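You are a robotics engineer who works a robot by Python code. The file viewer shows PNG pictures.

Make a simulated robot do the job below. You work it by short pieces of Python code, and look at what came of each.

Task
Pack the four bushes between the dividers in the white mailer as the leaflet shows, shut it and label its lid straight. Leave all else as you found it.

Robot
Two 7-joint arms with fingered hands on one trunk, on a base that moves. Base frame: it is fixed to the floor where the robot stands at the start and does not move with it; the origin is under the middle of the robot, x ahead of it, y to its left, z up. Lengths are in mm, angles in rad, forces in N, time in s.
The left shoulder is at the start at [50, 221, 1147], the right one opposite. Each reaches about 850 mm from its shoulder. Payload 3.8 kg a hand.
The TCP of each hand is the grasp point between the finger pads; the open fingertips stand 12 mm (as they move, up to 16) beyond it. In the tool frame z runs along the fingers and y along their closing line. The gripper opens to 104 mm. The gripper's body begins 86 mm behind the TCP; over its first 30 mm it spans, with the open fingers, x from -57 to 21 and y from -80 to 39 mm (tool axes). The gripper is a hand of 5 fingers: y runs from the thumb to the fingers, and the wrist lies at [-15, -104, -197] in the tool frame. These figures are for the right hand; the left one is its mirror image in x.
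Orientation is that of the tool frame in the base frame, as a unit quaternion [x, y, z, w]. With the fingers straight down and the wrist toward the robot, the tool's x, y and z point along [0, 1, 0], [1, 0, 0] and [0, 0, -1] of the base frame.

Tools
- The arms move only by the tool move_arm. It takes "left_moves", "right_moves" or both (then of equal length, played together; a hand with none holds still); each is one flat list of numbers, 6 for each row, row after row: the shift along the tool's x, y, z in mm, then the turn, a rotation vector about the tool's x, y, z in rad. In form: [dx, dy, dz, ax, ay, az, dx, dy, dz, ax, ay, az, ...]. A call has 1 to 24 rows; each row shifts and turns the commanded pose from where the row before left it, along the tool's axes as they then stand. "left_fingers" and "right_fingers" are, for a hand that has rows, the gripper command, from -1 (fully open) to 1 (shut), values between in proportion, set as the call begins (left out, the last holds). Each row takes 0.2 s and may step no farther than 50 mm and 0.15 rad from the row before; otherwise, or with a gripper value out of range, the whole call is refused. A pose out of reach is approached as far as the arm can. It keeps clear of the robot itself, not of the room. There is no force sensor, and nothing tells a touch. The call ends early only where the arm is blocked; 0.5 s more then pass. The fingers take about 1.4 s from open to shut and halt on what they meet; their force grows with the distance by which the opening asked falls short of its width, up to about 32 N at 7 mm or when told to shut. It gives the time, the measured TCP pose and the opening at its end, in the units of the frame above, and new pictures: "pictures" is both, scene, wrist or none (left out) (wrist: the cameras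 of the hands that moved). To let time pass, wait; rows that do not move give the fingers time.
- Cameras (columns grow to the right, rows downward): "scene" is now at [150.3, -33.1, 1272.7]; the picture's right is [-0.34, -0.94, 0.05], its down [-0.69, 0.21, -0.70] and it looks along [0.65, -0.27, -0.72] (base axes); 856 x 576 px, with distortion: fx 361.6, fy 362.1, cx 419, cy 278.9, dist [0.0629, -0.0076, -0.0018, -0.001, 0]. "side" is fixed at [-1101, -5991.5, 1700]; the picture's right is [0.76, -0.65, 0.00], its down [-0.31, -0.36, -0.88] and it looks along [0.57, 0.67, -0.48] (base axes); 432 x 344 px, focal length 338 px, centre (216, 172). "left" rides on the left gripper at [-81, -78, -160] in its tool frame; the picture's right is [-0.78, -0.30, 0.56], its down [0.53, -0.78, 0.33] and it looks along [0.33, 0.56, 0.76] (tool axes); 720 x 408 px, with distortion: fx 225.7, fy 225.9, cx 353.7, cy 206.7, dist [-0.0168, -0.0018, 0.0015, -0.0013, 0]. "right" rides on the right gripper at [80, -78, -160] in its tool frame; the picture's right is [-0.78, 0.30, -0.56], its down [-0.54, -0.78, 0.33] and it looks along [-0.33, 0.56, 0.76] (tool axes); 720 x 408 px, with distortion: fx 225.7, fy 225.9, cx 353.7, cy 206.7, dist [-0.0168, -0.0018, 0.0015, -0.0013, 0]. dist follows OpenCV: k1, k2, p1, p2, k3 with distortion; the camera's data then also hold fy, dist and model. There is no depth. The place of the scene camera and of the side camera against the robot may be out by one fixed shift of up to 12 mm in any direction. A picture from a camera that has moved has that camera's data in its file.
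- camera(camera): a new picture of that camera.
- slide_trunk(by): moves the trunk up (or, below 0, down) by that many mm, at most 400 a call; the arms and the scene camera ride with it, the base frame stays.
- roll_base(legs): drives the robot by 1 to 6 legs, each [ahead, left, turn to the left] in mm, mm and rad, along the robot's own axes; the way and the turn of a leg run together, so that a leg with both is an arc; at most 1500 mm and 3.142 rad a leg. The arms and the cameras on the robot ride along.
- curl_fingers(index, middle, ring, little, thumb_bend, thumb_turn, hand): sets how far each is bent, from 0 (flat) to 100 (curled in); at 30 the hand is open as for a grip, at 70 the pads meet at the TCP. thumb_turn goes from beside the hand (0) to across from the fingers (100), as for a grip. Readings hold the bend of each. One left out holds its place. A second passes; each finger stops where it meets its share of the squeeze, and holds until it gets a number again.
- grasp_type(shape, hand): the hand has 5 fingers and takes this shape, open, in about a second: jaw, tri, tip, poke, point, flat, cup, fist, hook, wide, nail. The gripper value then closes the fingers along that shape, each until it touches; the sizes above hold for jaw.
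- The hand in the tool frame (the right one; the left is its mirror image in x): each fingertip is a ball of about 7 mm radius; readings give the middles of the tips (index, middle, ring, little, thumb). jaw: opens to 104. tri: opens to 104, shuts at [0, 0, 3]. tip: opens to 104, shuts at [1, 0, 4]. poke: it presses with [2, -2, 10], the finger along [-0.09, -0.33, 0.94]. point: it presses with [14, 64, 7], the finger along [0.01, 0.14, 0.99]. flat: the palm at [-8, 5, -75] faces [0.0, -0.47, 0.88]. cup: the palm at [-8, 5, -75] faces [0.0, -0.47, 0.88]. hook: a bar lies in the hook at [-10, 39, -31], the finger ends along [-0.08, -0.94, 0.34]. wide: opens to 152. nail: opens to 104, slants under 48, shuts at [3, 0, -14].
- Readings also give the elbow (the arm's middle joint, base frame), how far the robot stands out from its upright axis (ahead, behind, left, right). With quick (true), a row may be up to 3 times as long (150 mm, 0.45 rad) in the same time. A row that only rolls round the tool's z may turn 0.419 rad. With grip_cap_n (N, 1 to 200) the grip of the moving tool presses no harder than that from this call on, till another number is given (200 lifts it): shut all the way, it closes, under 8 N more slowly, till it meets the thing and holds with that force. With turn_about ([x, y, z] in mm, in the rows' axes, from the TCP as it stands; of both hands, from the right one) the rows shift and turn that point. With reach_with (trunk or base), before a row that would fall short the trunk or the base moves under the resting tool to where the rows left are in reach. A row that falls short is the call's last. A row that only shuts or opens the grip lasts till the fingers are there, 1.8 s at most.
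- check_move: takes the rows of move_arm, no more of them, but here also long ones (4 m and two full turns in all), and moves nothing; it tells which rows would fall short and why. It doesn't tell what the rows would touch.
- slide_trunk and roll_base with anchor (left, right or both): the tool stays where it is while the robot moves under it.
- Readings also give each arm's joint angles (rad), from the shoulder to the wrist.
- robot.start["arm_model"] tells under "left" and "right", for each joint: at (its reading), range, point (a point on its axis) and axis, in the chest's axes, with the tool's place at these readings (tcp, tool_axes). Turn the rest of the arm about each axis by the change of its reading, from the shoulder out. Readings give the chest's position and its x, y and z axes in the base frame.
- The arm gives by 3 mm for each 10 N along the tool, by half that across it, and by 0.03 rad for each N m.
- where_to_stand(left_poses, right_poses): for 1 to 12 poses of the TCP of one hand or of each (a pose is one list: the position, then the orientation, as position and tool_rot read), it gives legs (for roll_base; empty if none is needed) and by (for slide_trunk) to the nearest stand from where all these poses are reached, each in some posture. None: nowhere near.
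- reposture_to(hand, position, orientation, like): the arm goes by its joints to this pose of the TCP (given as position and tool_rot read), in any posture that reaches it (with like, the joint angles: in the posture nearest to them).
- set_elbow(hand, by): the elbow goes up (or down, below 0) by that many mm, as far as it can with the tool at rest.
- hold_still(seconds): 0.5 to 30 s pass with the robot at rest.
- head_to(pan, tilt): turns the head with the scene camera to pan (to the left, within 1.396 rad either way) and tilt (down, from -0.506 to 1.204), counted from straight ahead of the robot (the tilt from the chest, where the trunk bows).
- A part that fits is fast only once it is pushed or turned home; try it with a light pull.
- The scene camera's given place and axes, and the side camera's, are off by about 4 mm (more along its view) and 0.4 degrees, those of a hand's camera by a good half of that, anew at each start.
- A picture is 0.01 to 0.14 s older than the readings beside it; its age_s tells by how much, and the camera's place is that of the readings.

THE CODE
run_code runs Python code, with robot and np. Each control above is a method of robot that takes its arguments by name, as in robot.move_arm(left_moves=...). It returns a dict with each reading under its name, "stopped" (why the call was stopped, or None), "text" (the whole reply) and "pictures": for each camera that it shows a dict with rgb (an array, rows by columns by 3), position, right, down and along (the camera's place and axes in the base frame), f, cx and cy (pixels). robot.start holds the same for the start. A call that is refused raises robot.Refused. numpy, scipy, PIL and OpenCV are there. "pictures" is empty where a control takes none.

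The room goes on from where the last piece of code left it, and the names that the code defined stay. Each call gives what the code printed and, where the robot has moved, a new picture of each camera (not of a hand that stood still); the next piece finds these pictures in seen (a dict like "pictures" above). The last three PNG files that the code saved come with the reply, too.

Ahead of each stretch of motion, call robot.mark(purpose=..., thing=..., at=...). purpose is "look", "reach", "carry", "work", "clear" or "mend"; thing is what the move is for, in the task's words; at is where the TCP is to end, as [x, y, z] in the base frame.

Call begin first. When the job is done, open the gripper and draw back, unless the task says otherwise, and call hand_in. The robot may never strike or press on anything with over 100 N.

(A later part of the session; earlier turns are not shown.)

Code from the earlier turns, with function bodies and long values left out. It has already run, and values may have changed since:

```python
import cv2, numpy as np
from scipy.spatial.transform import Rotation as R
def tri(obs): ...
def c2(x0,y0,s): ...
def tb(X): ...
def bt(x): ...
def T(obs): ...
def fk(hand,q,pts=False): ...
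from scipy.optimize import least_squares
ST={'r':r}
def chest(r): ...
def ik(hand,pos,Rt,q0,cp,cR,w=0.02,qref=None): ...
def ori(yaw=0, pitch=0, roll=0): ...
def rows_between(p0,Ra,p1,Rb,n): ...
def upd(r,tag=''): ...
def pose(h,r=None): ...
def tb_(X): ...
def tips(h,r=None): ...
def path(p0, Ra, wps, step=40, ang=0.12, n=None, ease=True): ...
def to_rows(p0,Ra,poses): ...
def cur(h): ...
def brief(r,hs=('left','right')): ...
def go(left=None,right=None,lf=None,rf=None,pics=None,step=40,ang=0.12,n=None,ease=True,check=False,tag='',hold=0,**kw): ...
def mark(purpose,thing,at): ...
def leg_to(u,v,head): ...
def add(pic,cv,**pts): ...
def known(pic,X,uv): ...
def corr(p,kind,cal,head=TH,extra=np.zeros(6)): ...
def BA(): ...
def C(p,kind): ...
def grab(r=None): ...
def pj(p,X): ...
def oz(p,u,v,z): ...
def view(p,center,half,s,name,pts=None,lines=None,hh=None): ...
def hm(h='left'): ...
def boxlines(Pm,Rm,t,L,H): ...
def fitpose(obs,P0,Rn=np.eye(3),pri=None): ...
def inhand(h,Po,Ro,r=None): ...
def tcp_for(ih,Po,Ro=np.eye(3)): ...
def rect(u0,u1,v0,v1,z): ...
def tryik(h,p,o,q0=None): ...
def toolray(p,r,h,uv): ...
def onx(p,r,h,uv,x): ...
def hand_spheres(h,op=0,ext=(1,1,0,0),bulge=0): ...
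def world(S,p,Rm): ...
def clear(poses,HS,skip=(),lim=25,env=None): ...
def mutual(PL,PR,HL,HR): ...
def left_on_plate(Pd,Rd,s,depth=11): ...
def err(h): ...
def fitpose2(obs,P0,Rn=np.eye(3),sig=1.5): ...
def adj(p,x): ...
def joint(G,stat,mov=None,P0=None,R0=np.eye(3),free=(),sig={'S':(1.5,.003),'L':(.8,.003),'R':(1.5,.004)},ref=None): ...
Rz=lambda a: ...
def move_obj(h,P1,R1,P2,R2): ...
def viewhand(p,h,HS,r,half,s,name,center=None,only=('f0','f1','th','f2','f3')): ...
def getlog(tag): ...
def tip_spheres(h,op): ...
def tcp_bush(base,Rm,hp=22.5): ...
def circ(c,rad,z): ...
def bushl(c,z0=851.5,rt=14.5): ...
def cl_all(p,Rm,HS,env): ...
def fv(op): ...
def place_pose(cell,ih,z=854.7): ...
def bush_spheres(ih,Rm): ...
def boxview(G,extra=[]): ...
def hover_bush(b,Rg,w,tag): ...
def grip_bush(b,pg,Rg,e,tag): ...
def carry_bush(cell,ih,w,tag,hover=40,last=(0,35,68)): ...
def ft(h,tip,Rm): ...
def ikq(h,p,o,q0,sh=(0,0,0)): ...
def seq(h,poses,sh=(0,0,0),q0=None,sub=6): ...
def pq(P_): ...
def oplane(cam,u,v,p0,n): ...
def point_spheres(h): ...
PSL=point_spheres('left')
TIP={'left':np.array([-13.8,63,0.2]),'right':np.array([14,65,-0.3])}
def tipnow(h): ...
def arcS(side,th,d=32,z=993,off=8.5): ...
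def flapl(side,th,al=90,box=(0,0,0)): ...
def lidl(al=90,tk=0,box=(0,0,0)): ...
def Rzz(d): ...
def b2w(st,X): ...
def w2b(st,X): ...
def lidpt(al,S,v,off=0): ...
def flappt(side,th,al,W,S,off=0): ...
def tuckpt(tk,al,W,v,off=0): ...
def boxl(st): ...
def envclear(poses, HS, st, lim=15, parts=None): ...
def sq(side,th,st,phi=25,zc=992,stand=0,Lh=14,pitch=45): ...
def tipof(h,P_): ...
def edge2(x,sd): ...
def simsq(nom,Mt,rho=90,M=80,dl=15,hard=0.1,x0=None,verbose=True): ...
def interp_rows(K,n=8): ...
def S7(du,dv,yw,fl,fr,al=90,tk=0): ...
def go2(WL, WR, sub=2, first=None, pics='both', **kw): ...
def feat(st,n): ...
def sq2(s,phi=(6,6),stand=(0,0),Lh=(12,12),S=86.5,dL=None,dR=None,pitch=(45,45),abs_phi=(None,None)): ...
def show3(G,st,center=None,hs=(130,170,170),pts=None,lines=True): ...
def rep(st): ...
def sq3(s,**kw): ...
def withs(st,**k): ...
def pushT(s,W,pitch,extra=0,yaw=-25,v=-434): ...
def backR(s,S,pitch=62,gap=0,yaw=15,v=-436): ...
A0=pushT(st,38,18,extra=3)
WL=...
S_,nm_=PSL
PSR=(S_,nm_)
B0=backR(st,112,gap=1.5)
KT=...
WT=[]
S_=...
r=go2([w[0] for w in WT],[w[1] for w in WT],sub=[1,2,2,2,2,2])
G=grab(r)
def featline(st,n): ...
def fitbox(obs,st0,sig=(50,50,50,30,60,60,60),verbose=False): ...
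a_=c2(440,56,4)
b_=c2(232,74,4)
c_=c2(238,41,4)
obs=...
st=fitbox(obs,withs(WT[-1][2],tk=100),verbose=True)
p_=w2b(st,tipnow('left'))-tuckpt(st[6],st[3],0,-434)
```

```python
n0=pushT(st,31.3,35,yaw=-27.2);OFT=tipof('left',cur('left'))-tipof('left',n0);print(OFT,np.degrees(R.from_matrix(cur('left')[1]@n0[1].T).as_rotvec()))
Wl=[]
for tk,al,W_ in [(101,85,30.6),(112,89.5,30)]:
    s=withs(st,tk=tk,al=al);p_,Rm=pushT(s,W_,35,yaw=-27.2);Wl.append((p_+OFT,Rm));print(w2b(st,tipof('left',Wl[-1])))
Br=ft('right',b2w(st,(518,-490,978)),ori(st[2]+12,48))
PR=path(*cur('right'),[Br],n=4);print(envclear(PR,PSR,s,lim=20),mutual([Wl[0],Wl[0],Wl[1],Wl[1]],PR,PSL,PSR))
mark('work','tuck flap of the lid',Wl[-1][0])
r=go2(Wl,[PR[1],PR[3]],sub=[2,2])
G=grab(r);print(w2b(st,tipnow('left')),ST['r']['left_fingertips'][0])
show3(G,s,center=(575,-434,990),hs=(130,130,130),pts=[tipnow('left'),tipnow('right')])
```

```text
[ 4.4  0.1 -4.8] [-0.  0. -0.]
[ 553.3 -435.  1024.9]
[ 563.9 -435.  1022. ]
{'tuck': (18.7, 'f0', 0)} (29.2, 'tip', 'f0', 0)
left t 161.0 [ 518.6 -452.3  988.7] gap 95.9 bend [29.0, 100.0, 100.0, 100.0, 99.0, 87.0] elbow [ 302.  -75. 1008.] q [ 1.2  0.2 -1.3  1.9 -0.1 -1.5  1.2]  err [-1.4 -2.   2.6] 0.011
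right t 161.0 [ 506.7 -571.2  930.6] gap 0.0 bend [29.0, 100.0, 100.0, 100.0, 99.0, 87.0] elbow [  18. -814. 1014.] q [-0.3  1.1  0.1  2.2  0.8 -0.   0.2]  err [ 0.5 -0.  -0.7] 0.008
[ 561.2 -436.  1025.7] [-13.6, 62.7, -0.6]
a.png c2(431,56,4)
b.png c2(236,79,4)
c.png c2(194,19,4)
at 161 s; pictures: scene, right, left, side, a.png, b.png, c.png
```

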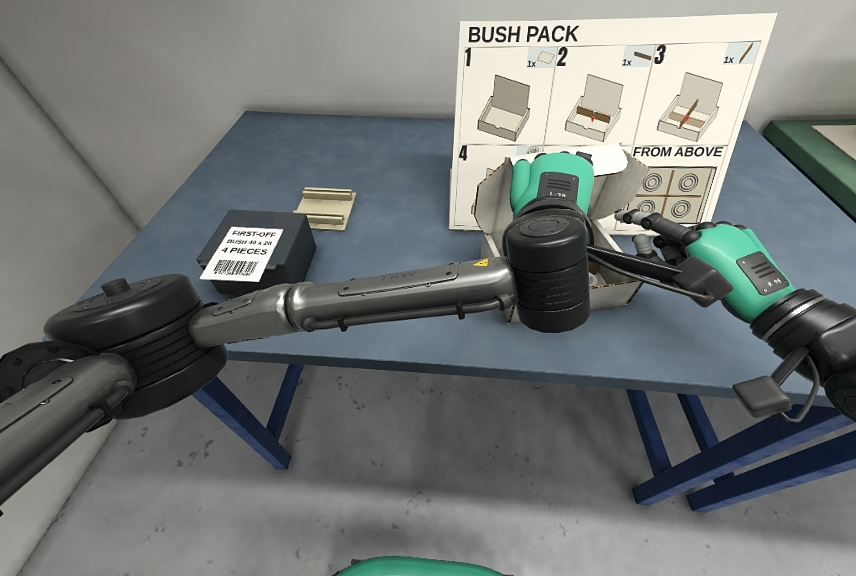

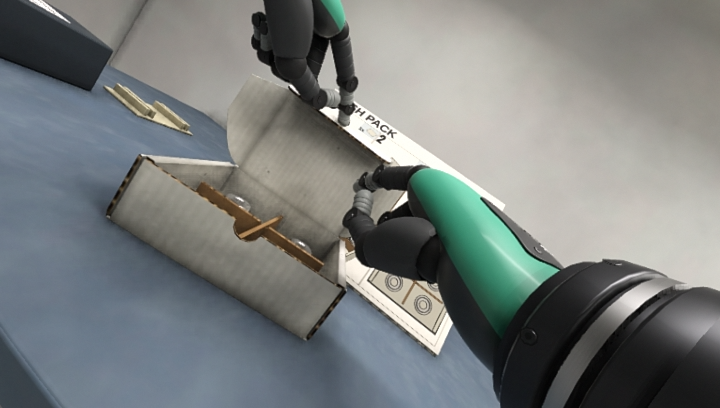

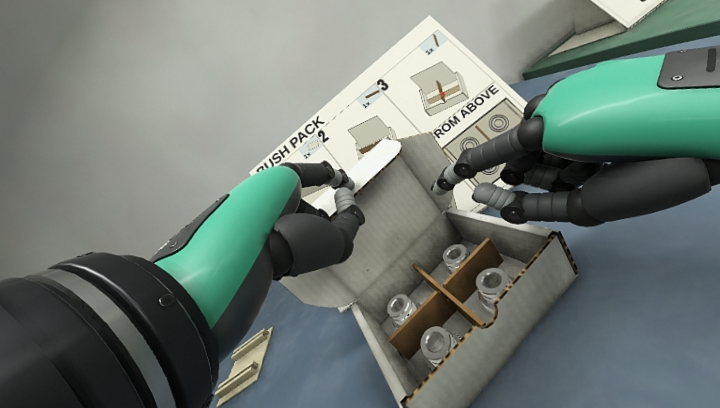

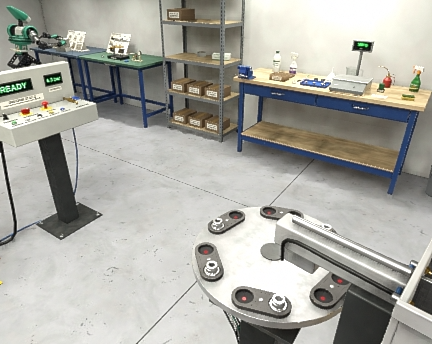

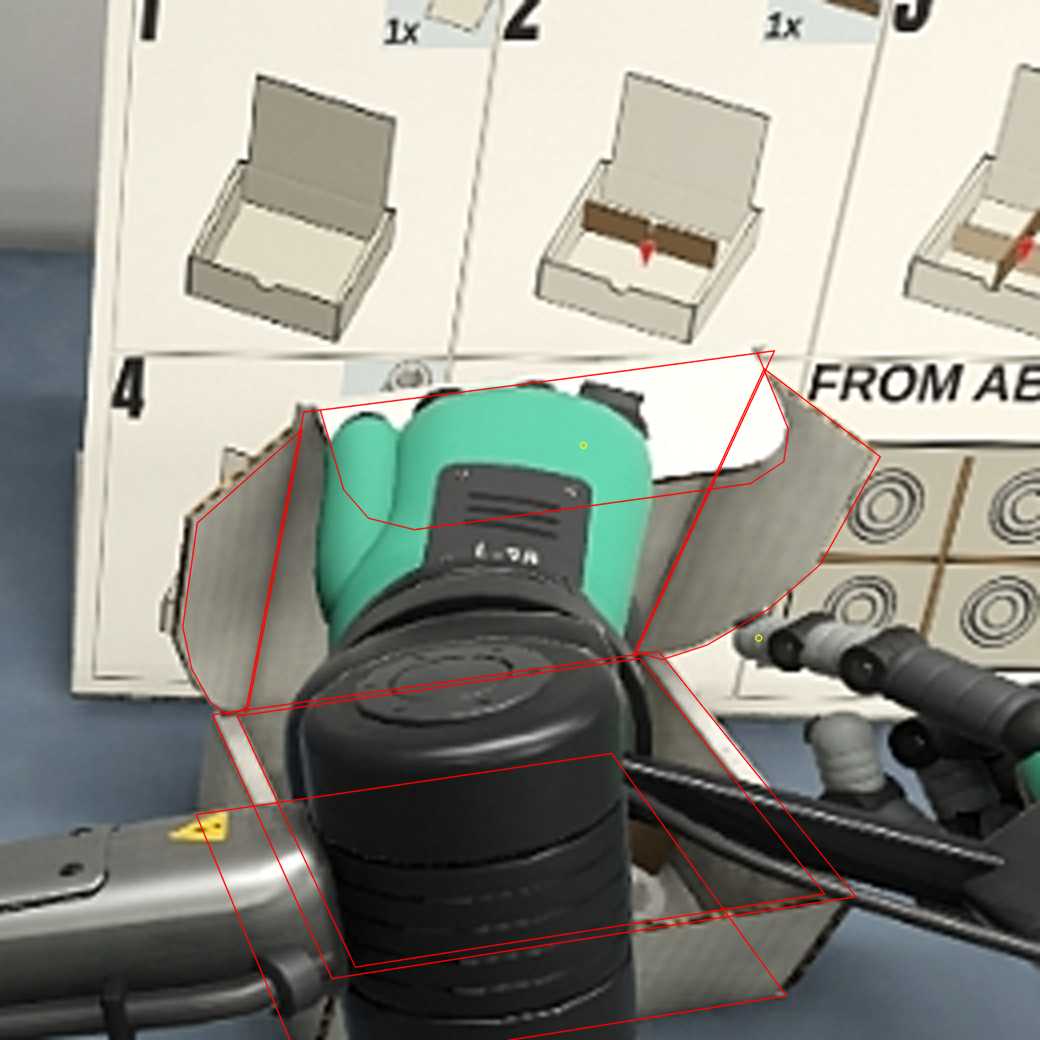

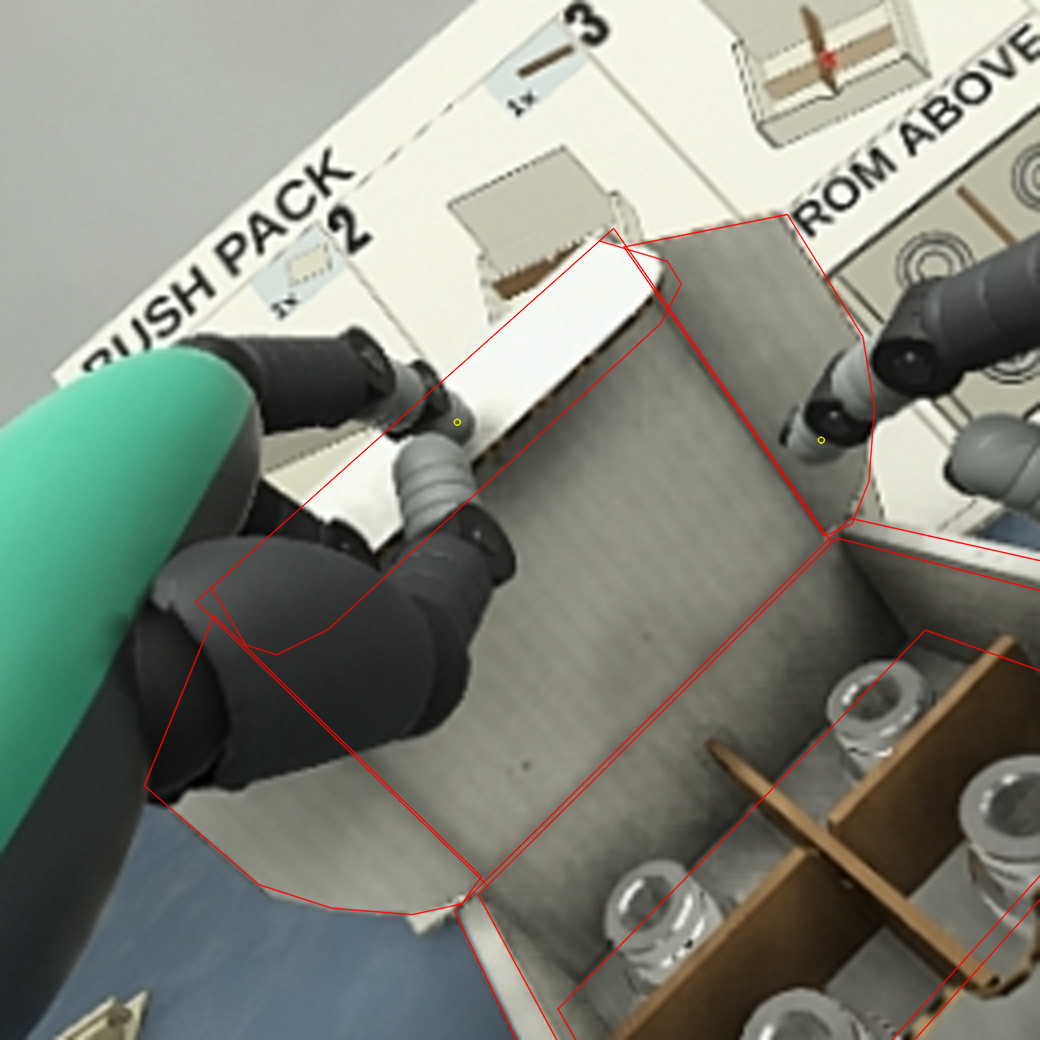

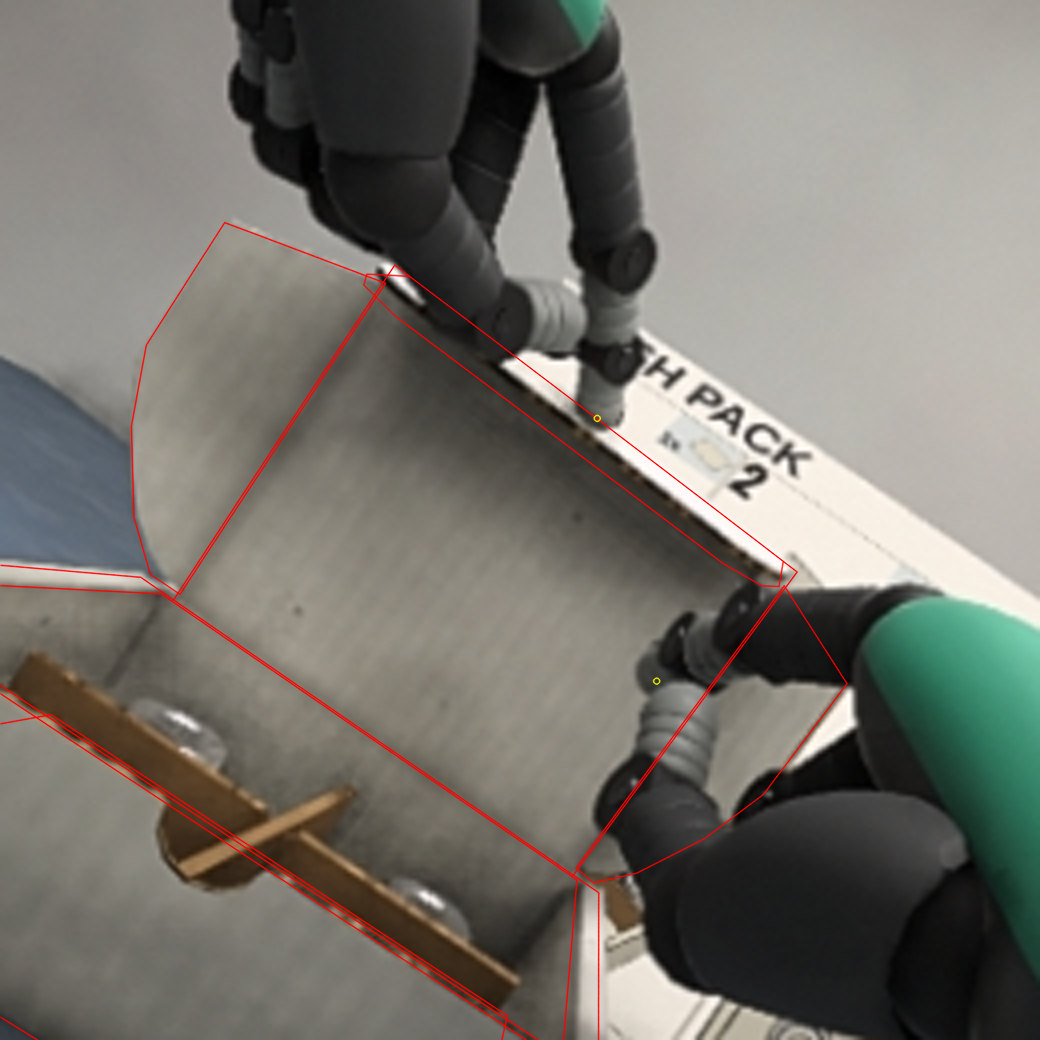

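```python
a_=c2(431,56,4);b_=c2(236,79,4);c_=c2(194,19,4)
obs={'S':(G['S'],{'flapL':a_(186,517),'lidTL':a_(299,407),'flapR':a_(878,455),'BLt':a_(213,712),'FRb':a_(783,992),'tuckE1':a_(700,476),'flapL2':a_(174,645)}),
 'L':(G['L'],{'dot2':b_(526,765),'flapR':b_(790,212),'flapL2':b_(275,895),'tuckE1':b_(600,349),'tuckE2':b_(490,450),'BLt':b_(455,910)}),
 'R':(G['R'],{'dot2':c_(297,610),'dot1':c_(578,516),'flapL':c_(229,221),'flapL2':c_(140,372),'tuckE1':c_(540,398),'tuckE2':c_(700,522),'BLt':c_(142,575)})}
st=fitbox(obs,withs(s,tk=106),verbose=True)
print('tip in box frame',w2b(st,tipnow('left')),envclear([pose('left')],PSL,st),envclear([pose('right')],PSR,st))
p_=w2b(st,tipnow('left'))-tuckpt(st[6],st[3],0,-434);print('W',p_@(tuckpt(st[6],st[3],1,-434)-tuckpt(st[6],st[3],0,-434)))
```

```text
state du,dv,yaw,lid,flapL,flapR,tuck [  4.6 -48.8  14.8  90.2  25.2  49.8 106.1] shifts [-0.3 -0.4  0.3 -0.5  0.9 -0.1] rms 0.72
[ 0.9  0.3  0.3  0.1  0.  -0.2 -0.3  0.5 -0.8  0.4  0.2  0.1 -2.5 -0.2 -0.3  0.1 -0.3 -0.5  0.1 -1.4 -0.2 -0.4 -0.3  0.4 -0.   0.1 -0.1  0.7 -0.
 -0.3  0.2 -0.6  0.4 -0.4 -3.4  0.   0.5  0.3  0.4  0.2 -0.   0.   0.  -0.   0.  -0.   0.   0. ]
tip in box frame [ 561.1 -436.1 1025.7] {'tuck': (-4.8, 'tip', 0)} {}
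W 31.17481722430971
at 161 s; pictures: none, as the robot has not moved
```

```python
pl,Rl=cur('left')
sE=withs(st,tk=95,al=88.5)
Aq,Bq=sq2(sE,Lh=(19,19),stand=(4,4),abs_phi=(8,8))
tl=w2b(st,tipof('left',cur('left')));print(tl)
WL=[(pl+Rzz(st[2])@np.array([0.6,0,-3.8]),Rl),ft('left',b2w(st,tl+[-4,4,14]),Rl),ft('left',b2w(st,tl+[-2,32,34]),ori(st[2]-24,37))]
WR=[ft('right',b2w(st,(520,-520,978)),ori(st[2]+11,47)),ft('right',b2w(st,(532,-550,978)),ori(st[2]+9,46)),Bq]
rows=go2(WL,WR,sub=[2,2,2],check=True)
for a,b in zip(rows['left'],rows['right']): print(w2b(st,tipof('left',a)),envclear([a],PSL,sE),w2b(st,tipof('right',b)),envclear([b],PSR,sE))
mark('work','tuck flap of the lid',WL[0][0])
r=go2(WL,WR,sub=[2,2,2])
G=grab(r)
show3(G,sE,center=(575,-434,990),hs=(130,130,170),pts=[tipnow('left'),tipnow('right')])
```

```text
[ 563.8 -435.1 1022. ]
every row is in reach
left fingertips at the last pose, as now bent (base frame): [[659.0, -274.0, 1057.0], [566.0, -261.0, 1060.0], [559.0, -246.0, 1063.0], [555.0, -235.0, 1066.0], [618.0, -283.0, 1059.0]]
right fingertips at the last pose, as now bent (base frame): [[745.0, -391.0, 976.0], [691.0, -466.0, 968.0], [695.0, -481.0, 970.0], [701.0, -493.0, 973.0], [710.0, -414.0, 973.0]]
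[ 564.1 -435.1 1020.1] {'tuck': (-5.9, 'f0', 0)} [ 519. -505.  978.] {}
[ 564.4 -435.1 1018.2] {'tuck': (-6.2, 'f0', 0)} [ 520. -520.  978.] {}
[ 562.1 -433.1 1027.1] {'tuck': (-6.7, 'tip', 0)} [ 526. -535.  978.] {}
[ 559.8 -431.1 1036. ] {'tuck': (0.5, 'tip', 0)} [ 532. -550.  978.] {}
[ 560.9 -417.1 1046. ] {'tuck': (10.4, 'tip', 0)} [ 554.6 -549.5  977.4] {'flapR': (2.5, 'tip', 0)}
[ 561.8 -403.1 1056. ] {} [ 577.1 -549.   976.9] {'flapR': (3.4, 'f0', 0)}
left t 162.8 [ 510.4 -421.8 1018.5] gap 95.9 bend [30.0, 100.0, 100.0, 100.0, 99.0, 87.0] elbow [ 305.  -60. 1016.] q [ 1.2  0.3 -1.3  2.  -0.1 -1.6  1.2]  err [0.5 0.9 0.2] 0.004
right t 162.8 [ 573.7 -612.2  932.2] gap 0.0 bend [29.0, 100.0, 100.0, 100.0, 99.0, 87.0] elbow [  75. -820. 1031.] q [ 0.1  1.2 -0.2  1.9  0.8 -0.1  0.3]  err [-0.4 -0.6 -0.3] 0.008
a.png c2(431,57,4)
b.png c2(275,80,4)
c.png c2(95,0,3)
at 163 s; pictures: scene, right, left, side, a.png, b.png, c.png
```

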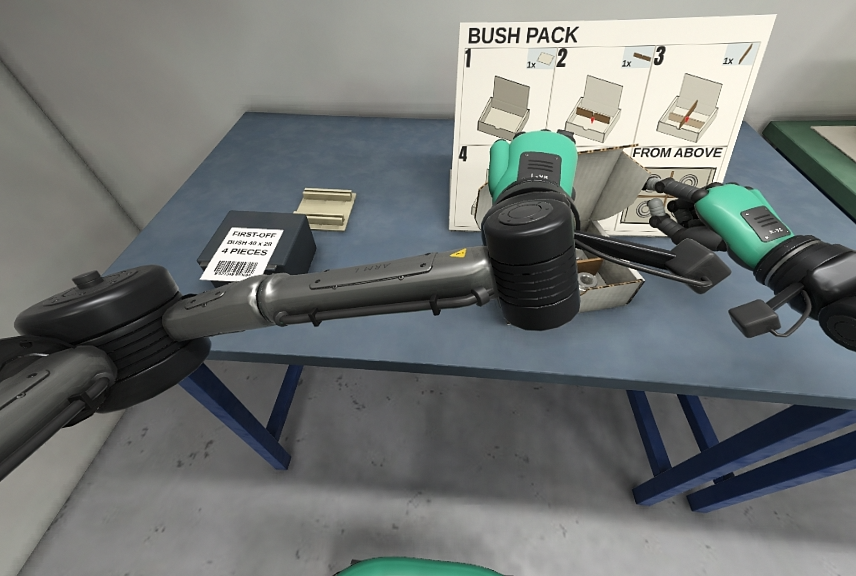

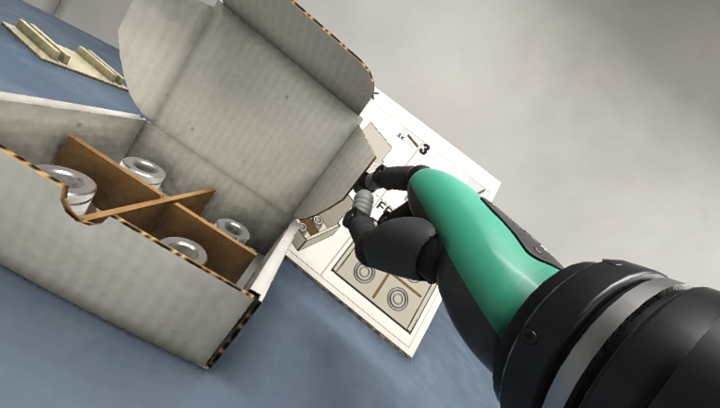

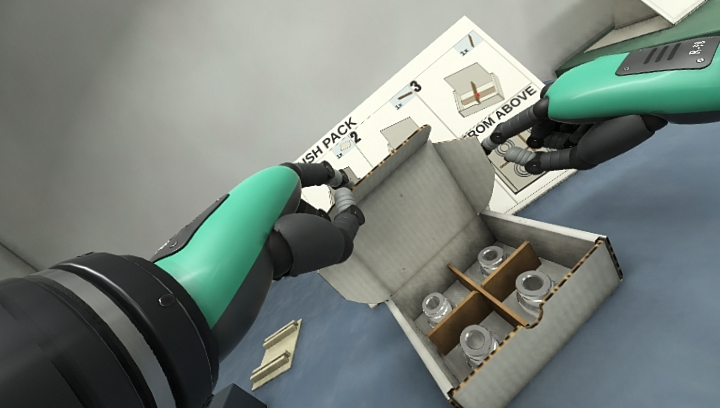

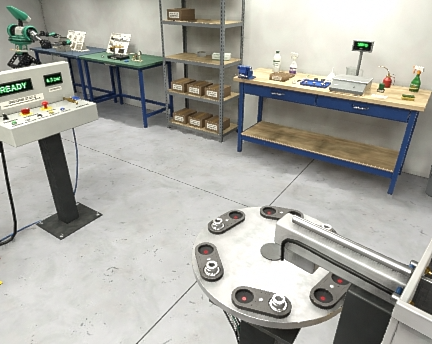

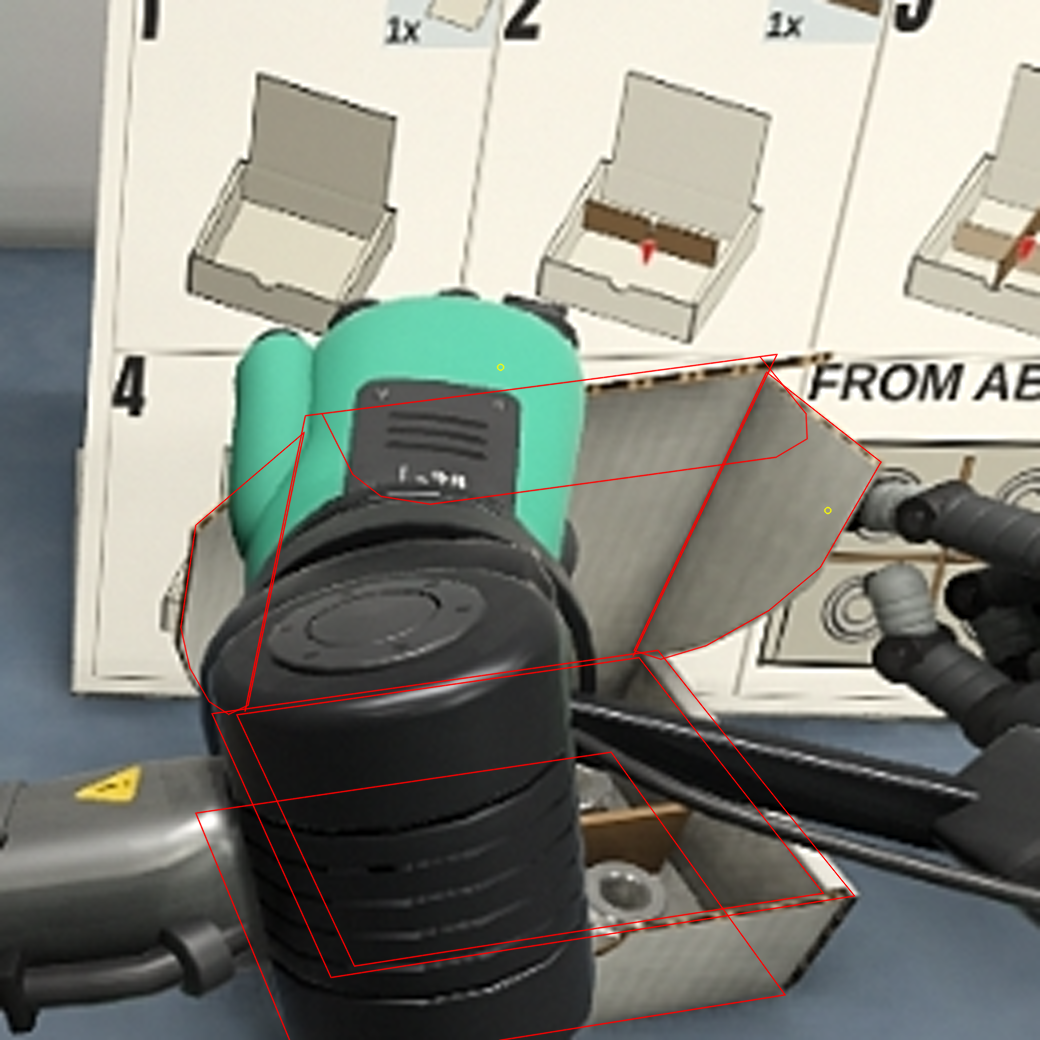

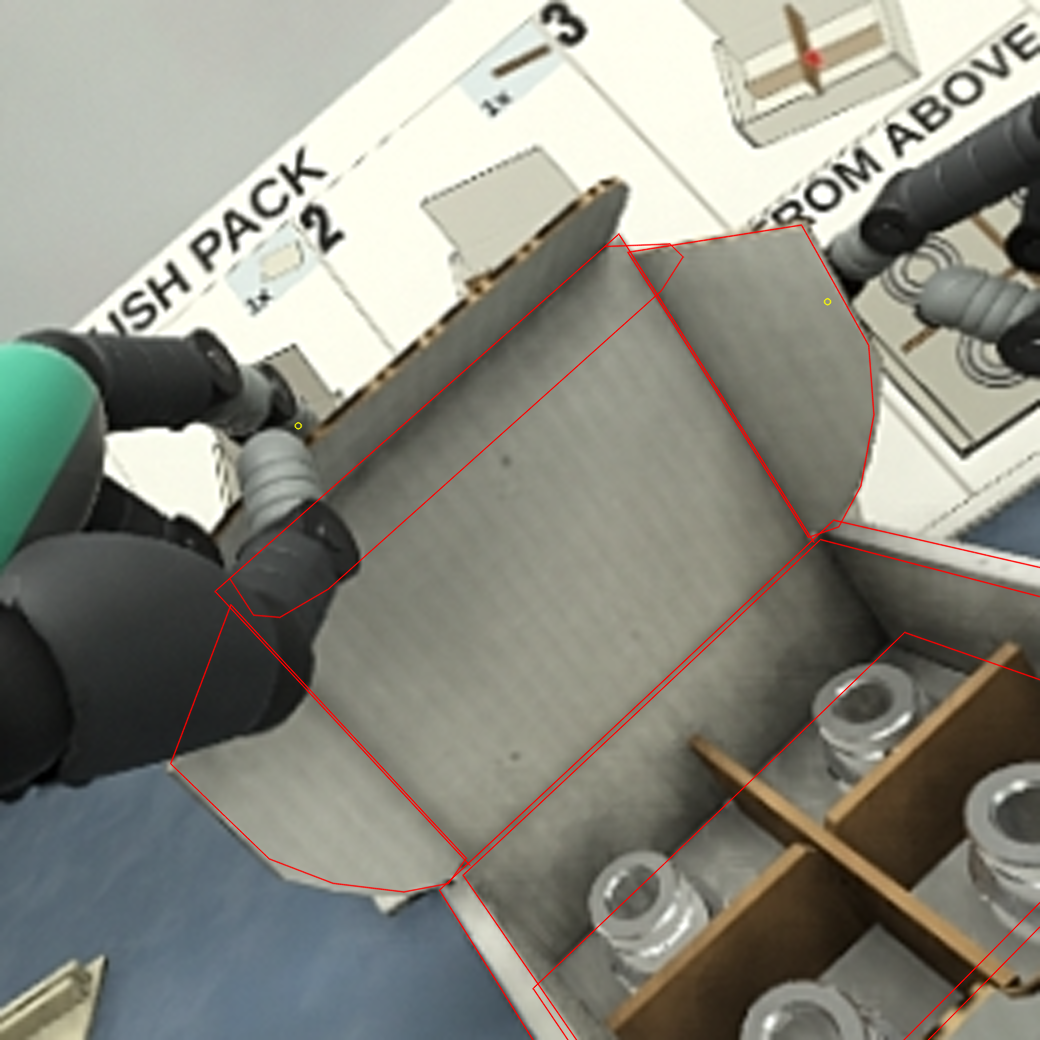

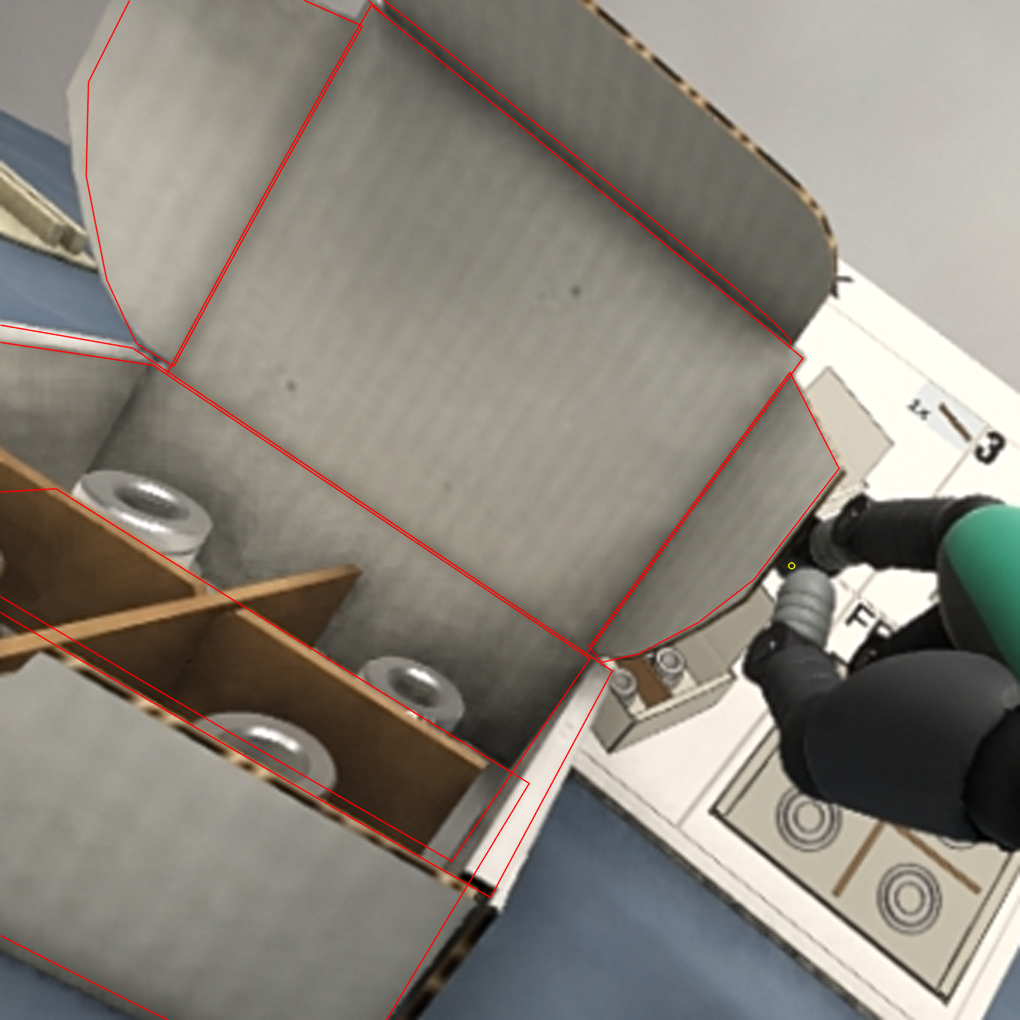

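```python
a_=c2(431,57,4);b_=c2(275,80,4);c_=c2(95,0,3)
obs={'S':(G['S'],{'flapL':a_(193,529),'flapR':a_(881,462),'FRt':a_(858,895),'FRb':a_(786,990),'tuckE1':a_(700,373),'tuckE2':a_(600,387)}),
 'L':(G['L'],{'dot2':b_(515,756),'dot1':b_(506,460),'flapR':b_(804,226),'flapL2':b_(284,878),'flapL':b_(167,768),'tuckE1':b_(560,220),'tuckE2':b_(400,360),'BLt':b_(441,891)}),
 'R':(G['R'],{'dot2':c_(291,386),'dot1':c_(576,291),'flapR':c_(843,472),'flapL2':c_(67,97),'tuckE1':c_(620,30),'tuckE2':c_(760,153),'FRt':c_(499,905),'lidTR':c_(806,362)})}
st=fitbox(obs,withs(sE,tk=62),verbose=True)
print('tip in box frame',w2b(st,tipnow('left')),envclear([pose('left')],PSL,st),envclear([cur('left')],PSL,st),envclear([pose('right')],PSR,st))
view(G['L'],tipnow('left'),40,12,'a.png',lines=boxl(st)[:2],pts=[tipnow('left')])
```

```text
state du,dv,yaw,lid,flapL,flapR,tuck [  2.9 -50.3  15.9  88.2  23.3  51.8  57.8] shifts [-0.4 -0.8 -0.5 -0.7  1.6  0.6] rms 0.49
[ 0.2  0.3  0.1  0.5  0.2 -0.3 -0.2  0.1  0.2  0.1 -0.3 -0.6 -0.1  0.   0.1  0.2  0.6 -0.7 -1.3 -0.1  0.2  0.8  0.6  0.4  0.4  1.  -0.1 -0.2  0.2
  0.1 -0.2  0.7 -0.1 -0.1  0.3 -1.3 -1.  -1.1 -0.  -0.2  0.5 -1.1  0.4  0.1 -0.  -0.   0.  -0.  -0.   0.  -0. ]
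tip in box frame [ 564.1 -400.8 1055.4] {'tuck': (2.4, 'tip', 0)} {'tuck': (1.9, 'tip', 0)} {'flapR': (4.3, 'f0', 0)}
a.png c2(309,146,12)
at 163 s; pictures: a.png
```

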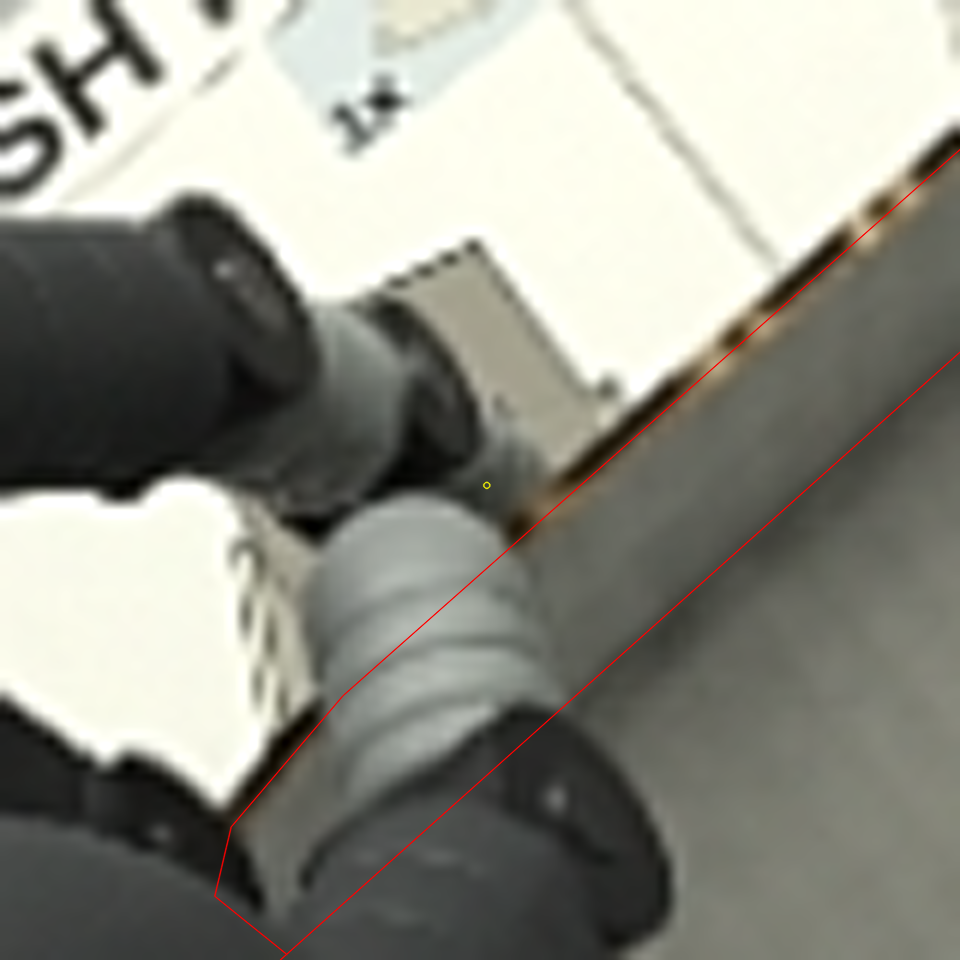

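```python
def sq4(s,phi=9,stand=(0,0),Lh=(23,23),S=84,pitch=54,d=None):
    al=s[3];out=[]
    for i,(sd,h,sg,th) in enumerate((('L','left',1,s[4]),('R','right',-1,s[5]))):
        f=np.radians(phi)
        if th<90-phi and d is None:
            p=flappt(sd,th,al,43,S)+(8.5+stand[i])*np.array([np.sin(f),sg*np.cos(f),0])+Lh[i]*np.array([np.cos(f),-sg*np.sin(f),0])
        else: p=flappt(sd,th,al,43-Lh[i] if d is None else d[i],S,8.5+stand[i])
        out.append(ft(h,b2w(s,p),ori(s[2]-sg*phi,pitch)))
    return out
st_b=st.copy()
Aq,Bq=sq4(st,stand=(3,3))
WL=[ft('left',b2w(st,(566,-370,1066)),ori(st[2]-21,40)),ft('left',b2w(st,(580,-318,1040)),ori(st[2]-14,47)),Aq]
N=8;PL=path(*cur('left'),WL,n=N,step=25);PR=path(*cur('right'),[Bq],n=N)
for a,b in zip(PL,PR): print(w2b(st,tipof('left',a)),envclear([a],PSL,st),w2b(st,tipof('right',b)),envclear([b],PSR,st),mutual([a],[b],PSL,PSR))
KS=[(23.3,51.8,9,0),(32,67,9,-3),(45,79,9,-3.5),(62,81,9,-4),(81,83,10,-4.5),(97,97,15,-5.5)]
WS=[]
for fl,fr,f,sd_ in KS:
    s=withs(st,fl=fl,fr=fr);a,b=sq4(s,phi=f,stand=(sd_,sd_));WS.append((a,b,s));print(fl,fr,w2b(st,tipof('left',a)),envclear([a],PSL,s),w2b(st,tipof('right',b)),envclear([b],PSR,s),mutual([a],[b],PSL,PSR))
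WD=[]
for al,pt in [(78,50),(67,45),(56,40),(44,35)]:
    s=withs(st,fl=97,fr=97,al=al);a,b=sq4(s,phi=15,stand=(-5.5,-5.5),pitch=pt);WD.append((a,b,s));print(al,w2b(st,tipof('left',a)),envclear([a],PSL,s),envclear([b],PSR,s),mutual([a],[b],PSL,PSR))
go2(PL+[w[0] for w in WS+WD],PR+[w[1] for w in WS+WD],sub=1,check=True);
```

```text
[ 564.2 -388.5 1062.1] {'tuck': (7.0, 'tip', 0)} [ 577.3 -548.6  977.9] {'flapR': (4.2, 'f0', 0)} (116.2, 'cam', 'cam', 0)
[ 566.8 -366.6 1066.2] {'tuck': (11.9, 'tip', 0)} [ 577.7 -548.1  979.6] {'flapR': (4.0, 'f0', 0)} (124.8, 'cam', 'cam', 0)
[ 572.6 -344.2 1060.4] {} [ 578.2 -547.7  981.3] {'flapR': (3.8, 'f0', 0)} (128.5, 'cam', 'cam', 0)
[ 578.  -324.7 1047.9] {} [ 578.6 -547.3  982.9] {'flapR': (3.5, 'f0', 0)} (128.2, 'cam', 'cam', 0)
[ 581.1 -315.6 1034.5] {} [ 578.9 -546.9  984.5] {'flapR': (3.2, 'f0', 0)} (121.4, 'cam', 'cam', 0)
[ 586.1 -311.5 1018.3] {'flapL': (9.7, 'f0', 0)} [ 579.3 -546.4  986.1] {'flapR': (3.0, 'f0', 0)} (113.1, 'cam', 'cam', 0)
[ 593.1 -309.9  998.6] {'flapL': (2.4, 'f0', 0)} [ 579.6 -546.   987.7] {'flapR': (2.8, 'f0', 0)} (104.7, 'cam', 'cam', 0)
[ 596.5 -310.   988.9] {'flapL': (2.7, 'f0', 0)} [ 579.8 -545.9  988.4] {'flapR': (2.7, 'f0', 0)} (101.4, 'cam', 'cam', 0)
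23.3 51.8 [ 596.1 -313.   988.9] {'flapL': (-0.1, 'f0', 0)} [ 579.3 -542.9  988.4] {'flapR': (-0.1, 'f0', 0)} (95.4, 'cam', 'cam', 0)
32 67 [ 589.8 -319.   988.7] {'flapL': (-2.9, 'f0', 0)} [ 573.  -530.1  988.2] {'flapR': (-3.0, 'f0', 0)} (76.8, 'cam', 'cam', 0)
45 79 [ 582.1 -325.6  988.5] {'flapL': (-3.4, 'f0', 0)} [ 570.3 -521.   988.1] {'lid': (12.2, 'tip', 0), 'flapR': (-4.1, 'f0', 0)} (60.7, 'cam', 'cam', 0)
62 81 [ 574.5 -336.3  988.2] {'flapL': (-4.0, 'f0', 0)} [ 570.  -519.1  988.8] {'lid': (11.6, 'tip', 0), 'flapR': (-4.7, 'f0', 0)} (47.6, 'cam', 'cam', 0)
81 83 [ 569.9 -350.2  988.8] {'lid': (11.8, 'tip', 0), 'flapL': (-5.0, 'f0', 0)} [ 569.7 -517.9  988.8] {'lid': (11.6, 'tip', 0), 'flapR': (-4.3, 'f0', 0)} (40.6, 'cam', 'cam', 0)
97 97 [ 568.8 -356.8  988.8] {'lid': (11.9, 'tip', 0), 'flapL': (-5.1, 'tip', 0)} [ 568.8 -512.   988.8] {'lid': (11.6, 'tip', 0), 'flapR': (-5.2, 'tip', 0)} (69.7, 'cam', 'cam', 0)
78 [ 554.5 -356.8  983.5] {'lid': (11.9, 'tip', 0), 'flapL': (-5.1, 'tip', 0)} {'lid': (11.6, 'tip', 0), 'flapR': (-5.2, 'tip', 0)} (70.1, 'cam', 'cam', 0)
67 [ 540.3 -356.8  974.9] {'lid': (11.9, 'tip', 0), 'flapL': (-5.2, 'tip', 0)} {'lid': (11.6, 'tip', 0), 'flapR': (-5.2, 'tip', 0)} (69.9, 'cam', 'cam', 0)
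56 [ 528.  -356.8  963.8] {'lid': (11.8, 'tip', 0), 'flapL': (-5.2, 'tip', 0), 'tuck': (12.0, 'f0', 0)} {'lid': (11.5, 'tip', 0), 'flapR': (-5.3, 'tip', 0), 'tuck': (12.2, 'f0', 0)} (68.7, 'cam', 'cam', 0)
44 [ 517.2 -356.8  949.3] {'lid': (9.5, 'f0', 0), 'flapL': (-5.2, 'tip', 0), 'tuck': (6.0, 'f0', 0)} {'lid': (9.3, 'f0', 0), 'flapR': (-5.3, 'tip', 0), 'tuck': (6.5, 'f0', 0)} (66.7, 'cam', 'cam', 0)
every row is in reach
left fingertips at the last pose, as now bent (base frame): [[594.0, -260.0, 950.0], [501.0, -263.0, 957.0], [491.0, -250.0, 960.0], [486.0, -240.0, 963.0], [556.0, -276.0, 954.0]]
right fingertips at the last pose, as now bent (base frame): [[675.0, -391.0, 948.0], [631.0, -473.0, 956.0], [638.0, -488.0, 959.0], [646.0, -497.0, 962.0], [644.0, -419.0, 953.0]]
at 163 s; pictures: scene, side
```

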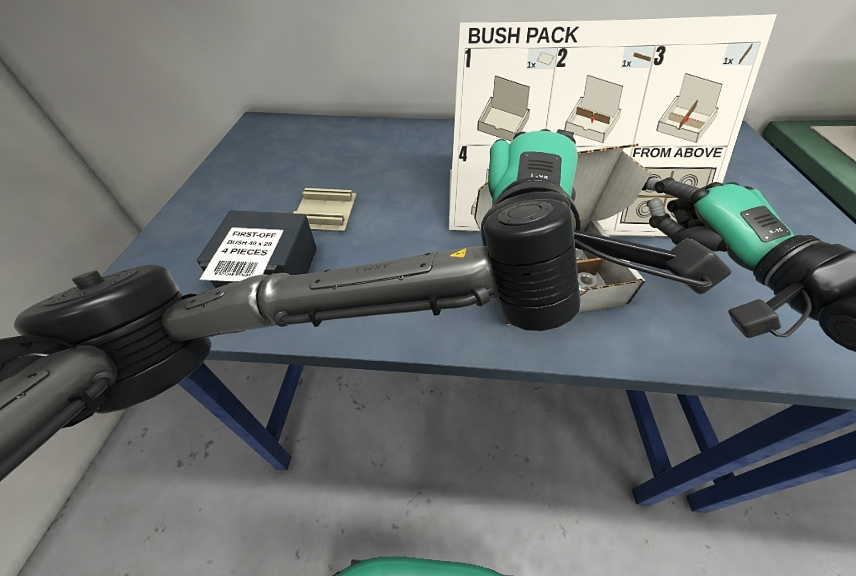

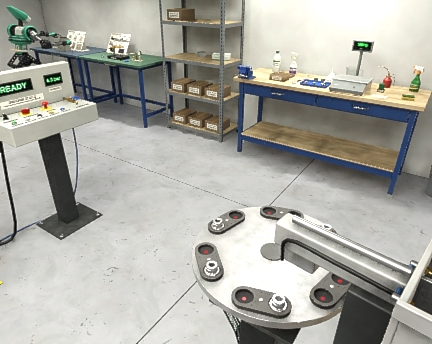

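```python
mark('reach','side flaps of the lid',Aq[0])
s=withs(st,fl=90,fr=90);a,b=sq4(s,phi=13,stand=(-5,-5))
r=go2(PL,PR,sub=1,pics='none')
mark('work','side flaps of the lid',a[0])
r=go2([w[0] for w in WS[:5]]+[a],[w[1] for w in WS[:5]]+[b],sub=[1,2,2,2,2,1])
G=grab(r);print(w2b(st,tipnow('left')),w2b(st,tipnow('right')))
show3(G,s,center=(565,-434,965),hs=(130,170,170),pts=[tipnow('left'),tipnow('right')])
```

```text
left t 165.1 [ 524.7 -339.6  937.5] gap 95.9 bend [30.0, 100.0, 100.0, 100.0, 99.0, 87.0] elbow [272. -24. 978.] q [ 1.1  0.4 -1.5  2.  -0.7 -1.6  1.5]  err [ 0.3 -2.4 -0.6] 0.010
right t 165.1 [ 584.3 -605.5  936.9] gap 96.1 bend [29.0, 100.0, 100.0, 100.0, 99.0, 87.0] elbow [  80. -819. 1020.] q [ 0.2  1.1 -0.3  1.9  0.8  0.1  0.2]  err [ 0.6  0.5 -0.7] 0.006
left t 167.6 [ 510.5 -384.5  938.5] gap 95.9 bend [29.0, 100.0, 100.0, 100.0, 99.0, 87.0] elbow [278. -51. 973.] q [ 1.1  0.3 -1.6  1.9 -0.7 -1.7  1.5]  err [-0.2 -0.4  0.5] 0.011
right t 167.6 [ 567.8 -580.3  937.2] gap 96.1 bend [30.0, 100.0, 100.0, 100.0, 99.0, 87.0] elbow [  80. -819. 1033.] q [ 0.2  1.2 -0.4  1.9  0.8  0.2  0.3]  err [ 0.8  0.9 -0.8] 0.005
[ 570.1 -353.2  989.8] [ 570.4 -516.   986.9]
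a.png c2(430,77,4)
b.png c2(265,0,3)
c.png c2(102,0,3)
at 168 s; pictures: scene, right, left, side, a.png, b.png, c.png
```

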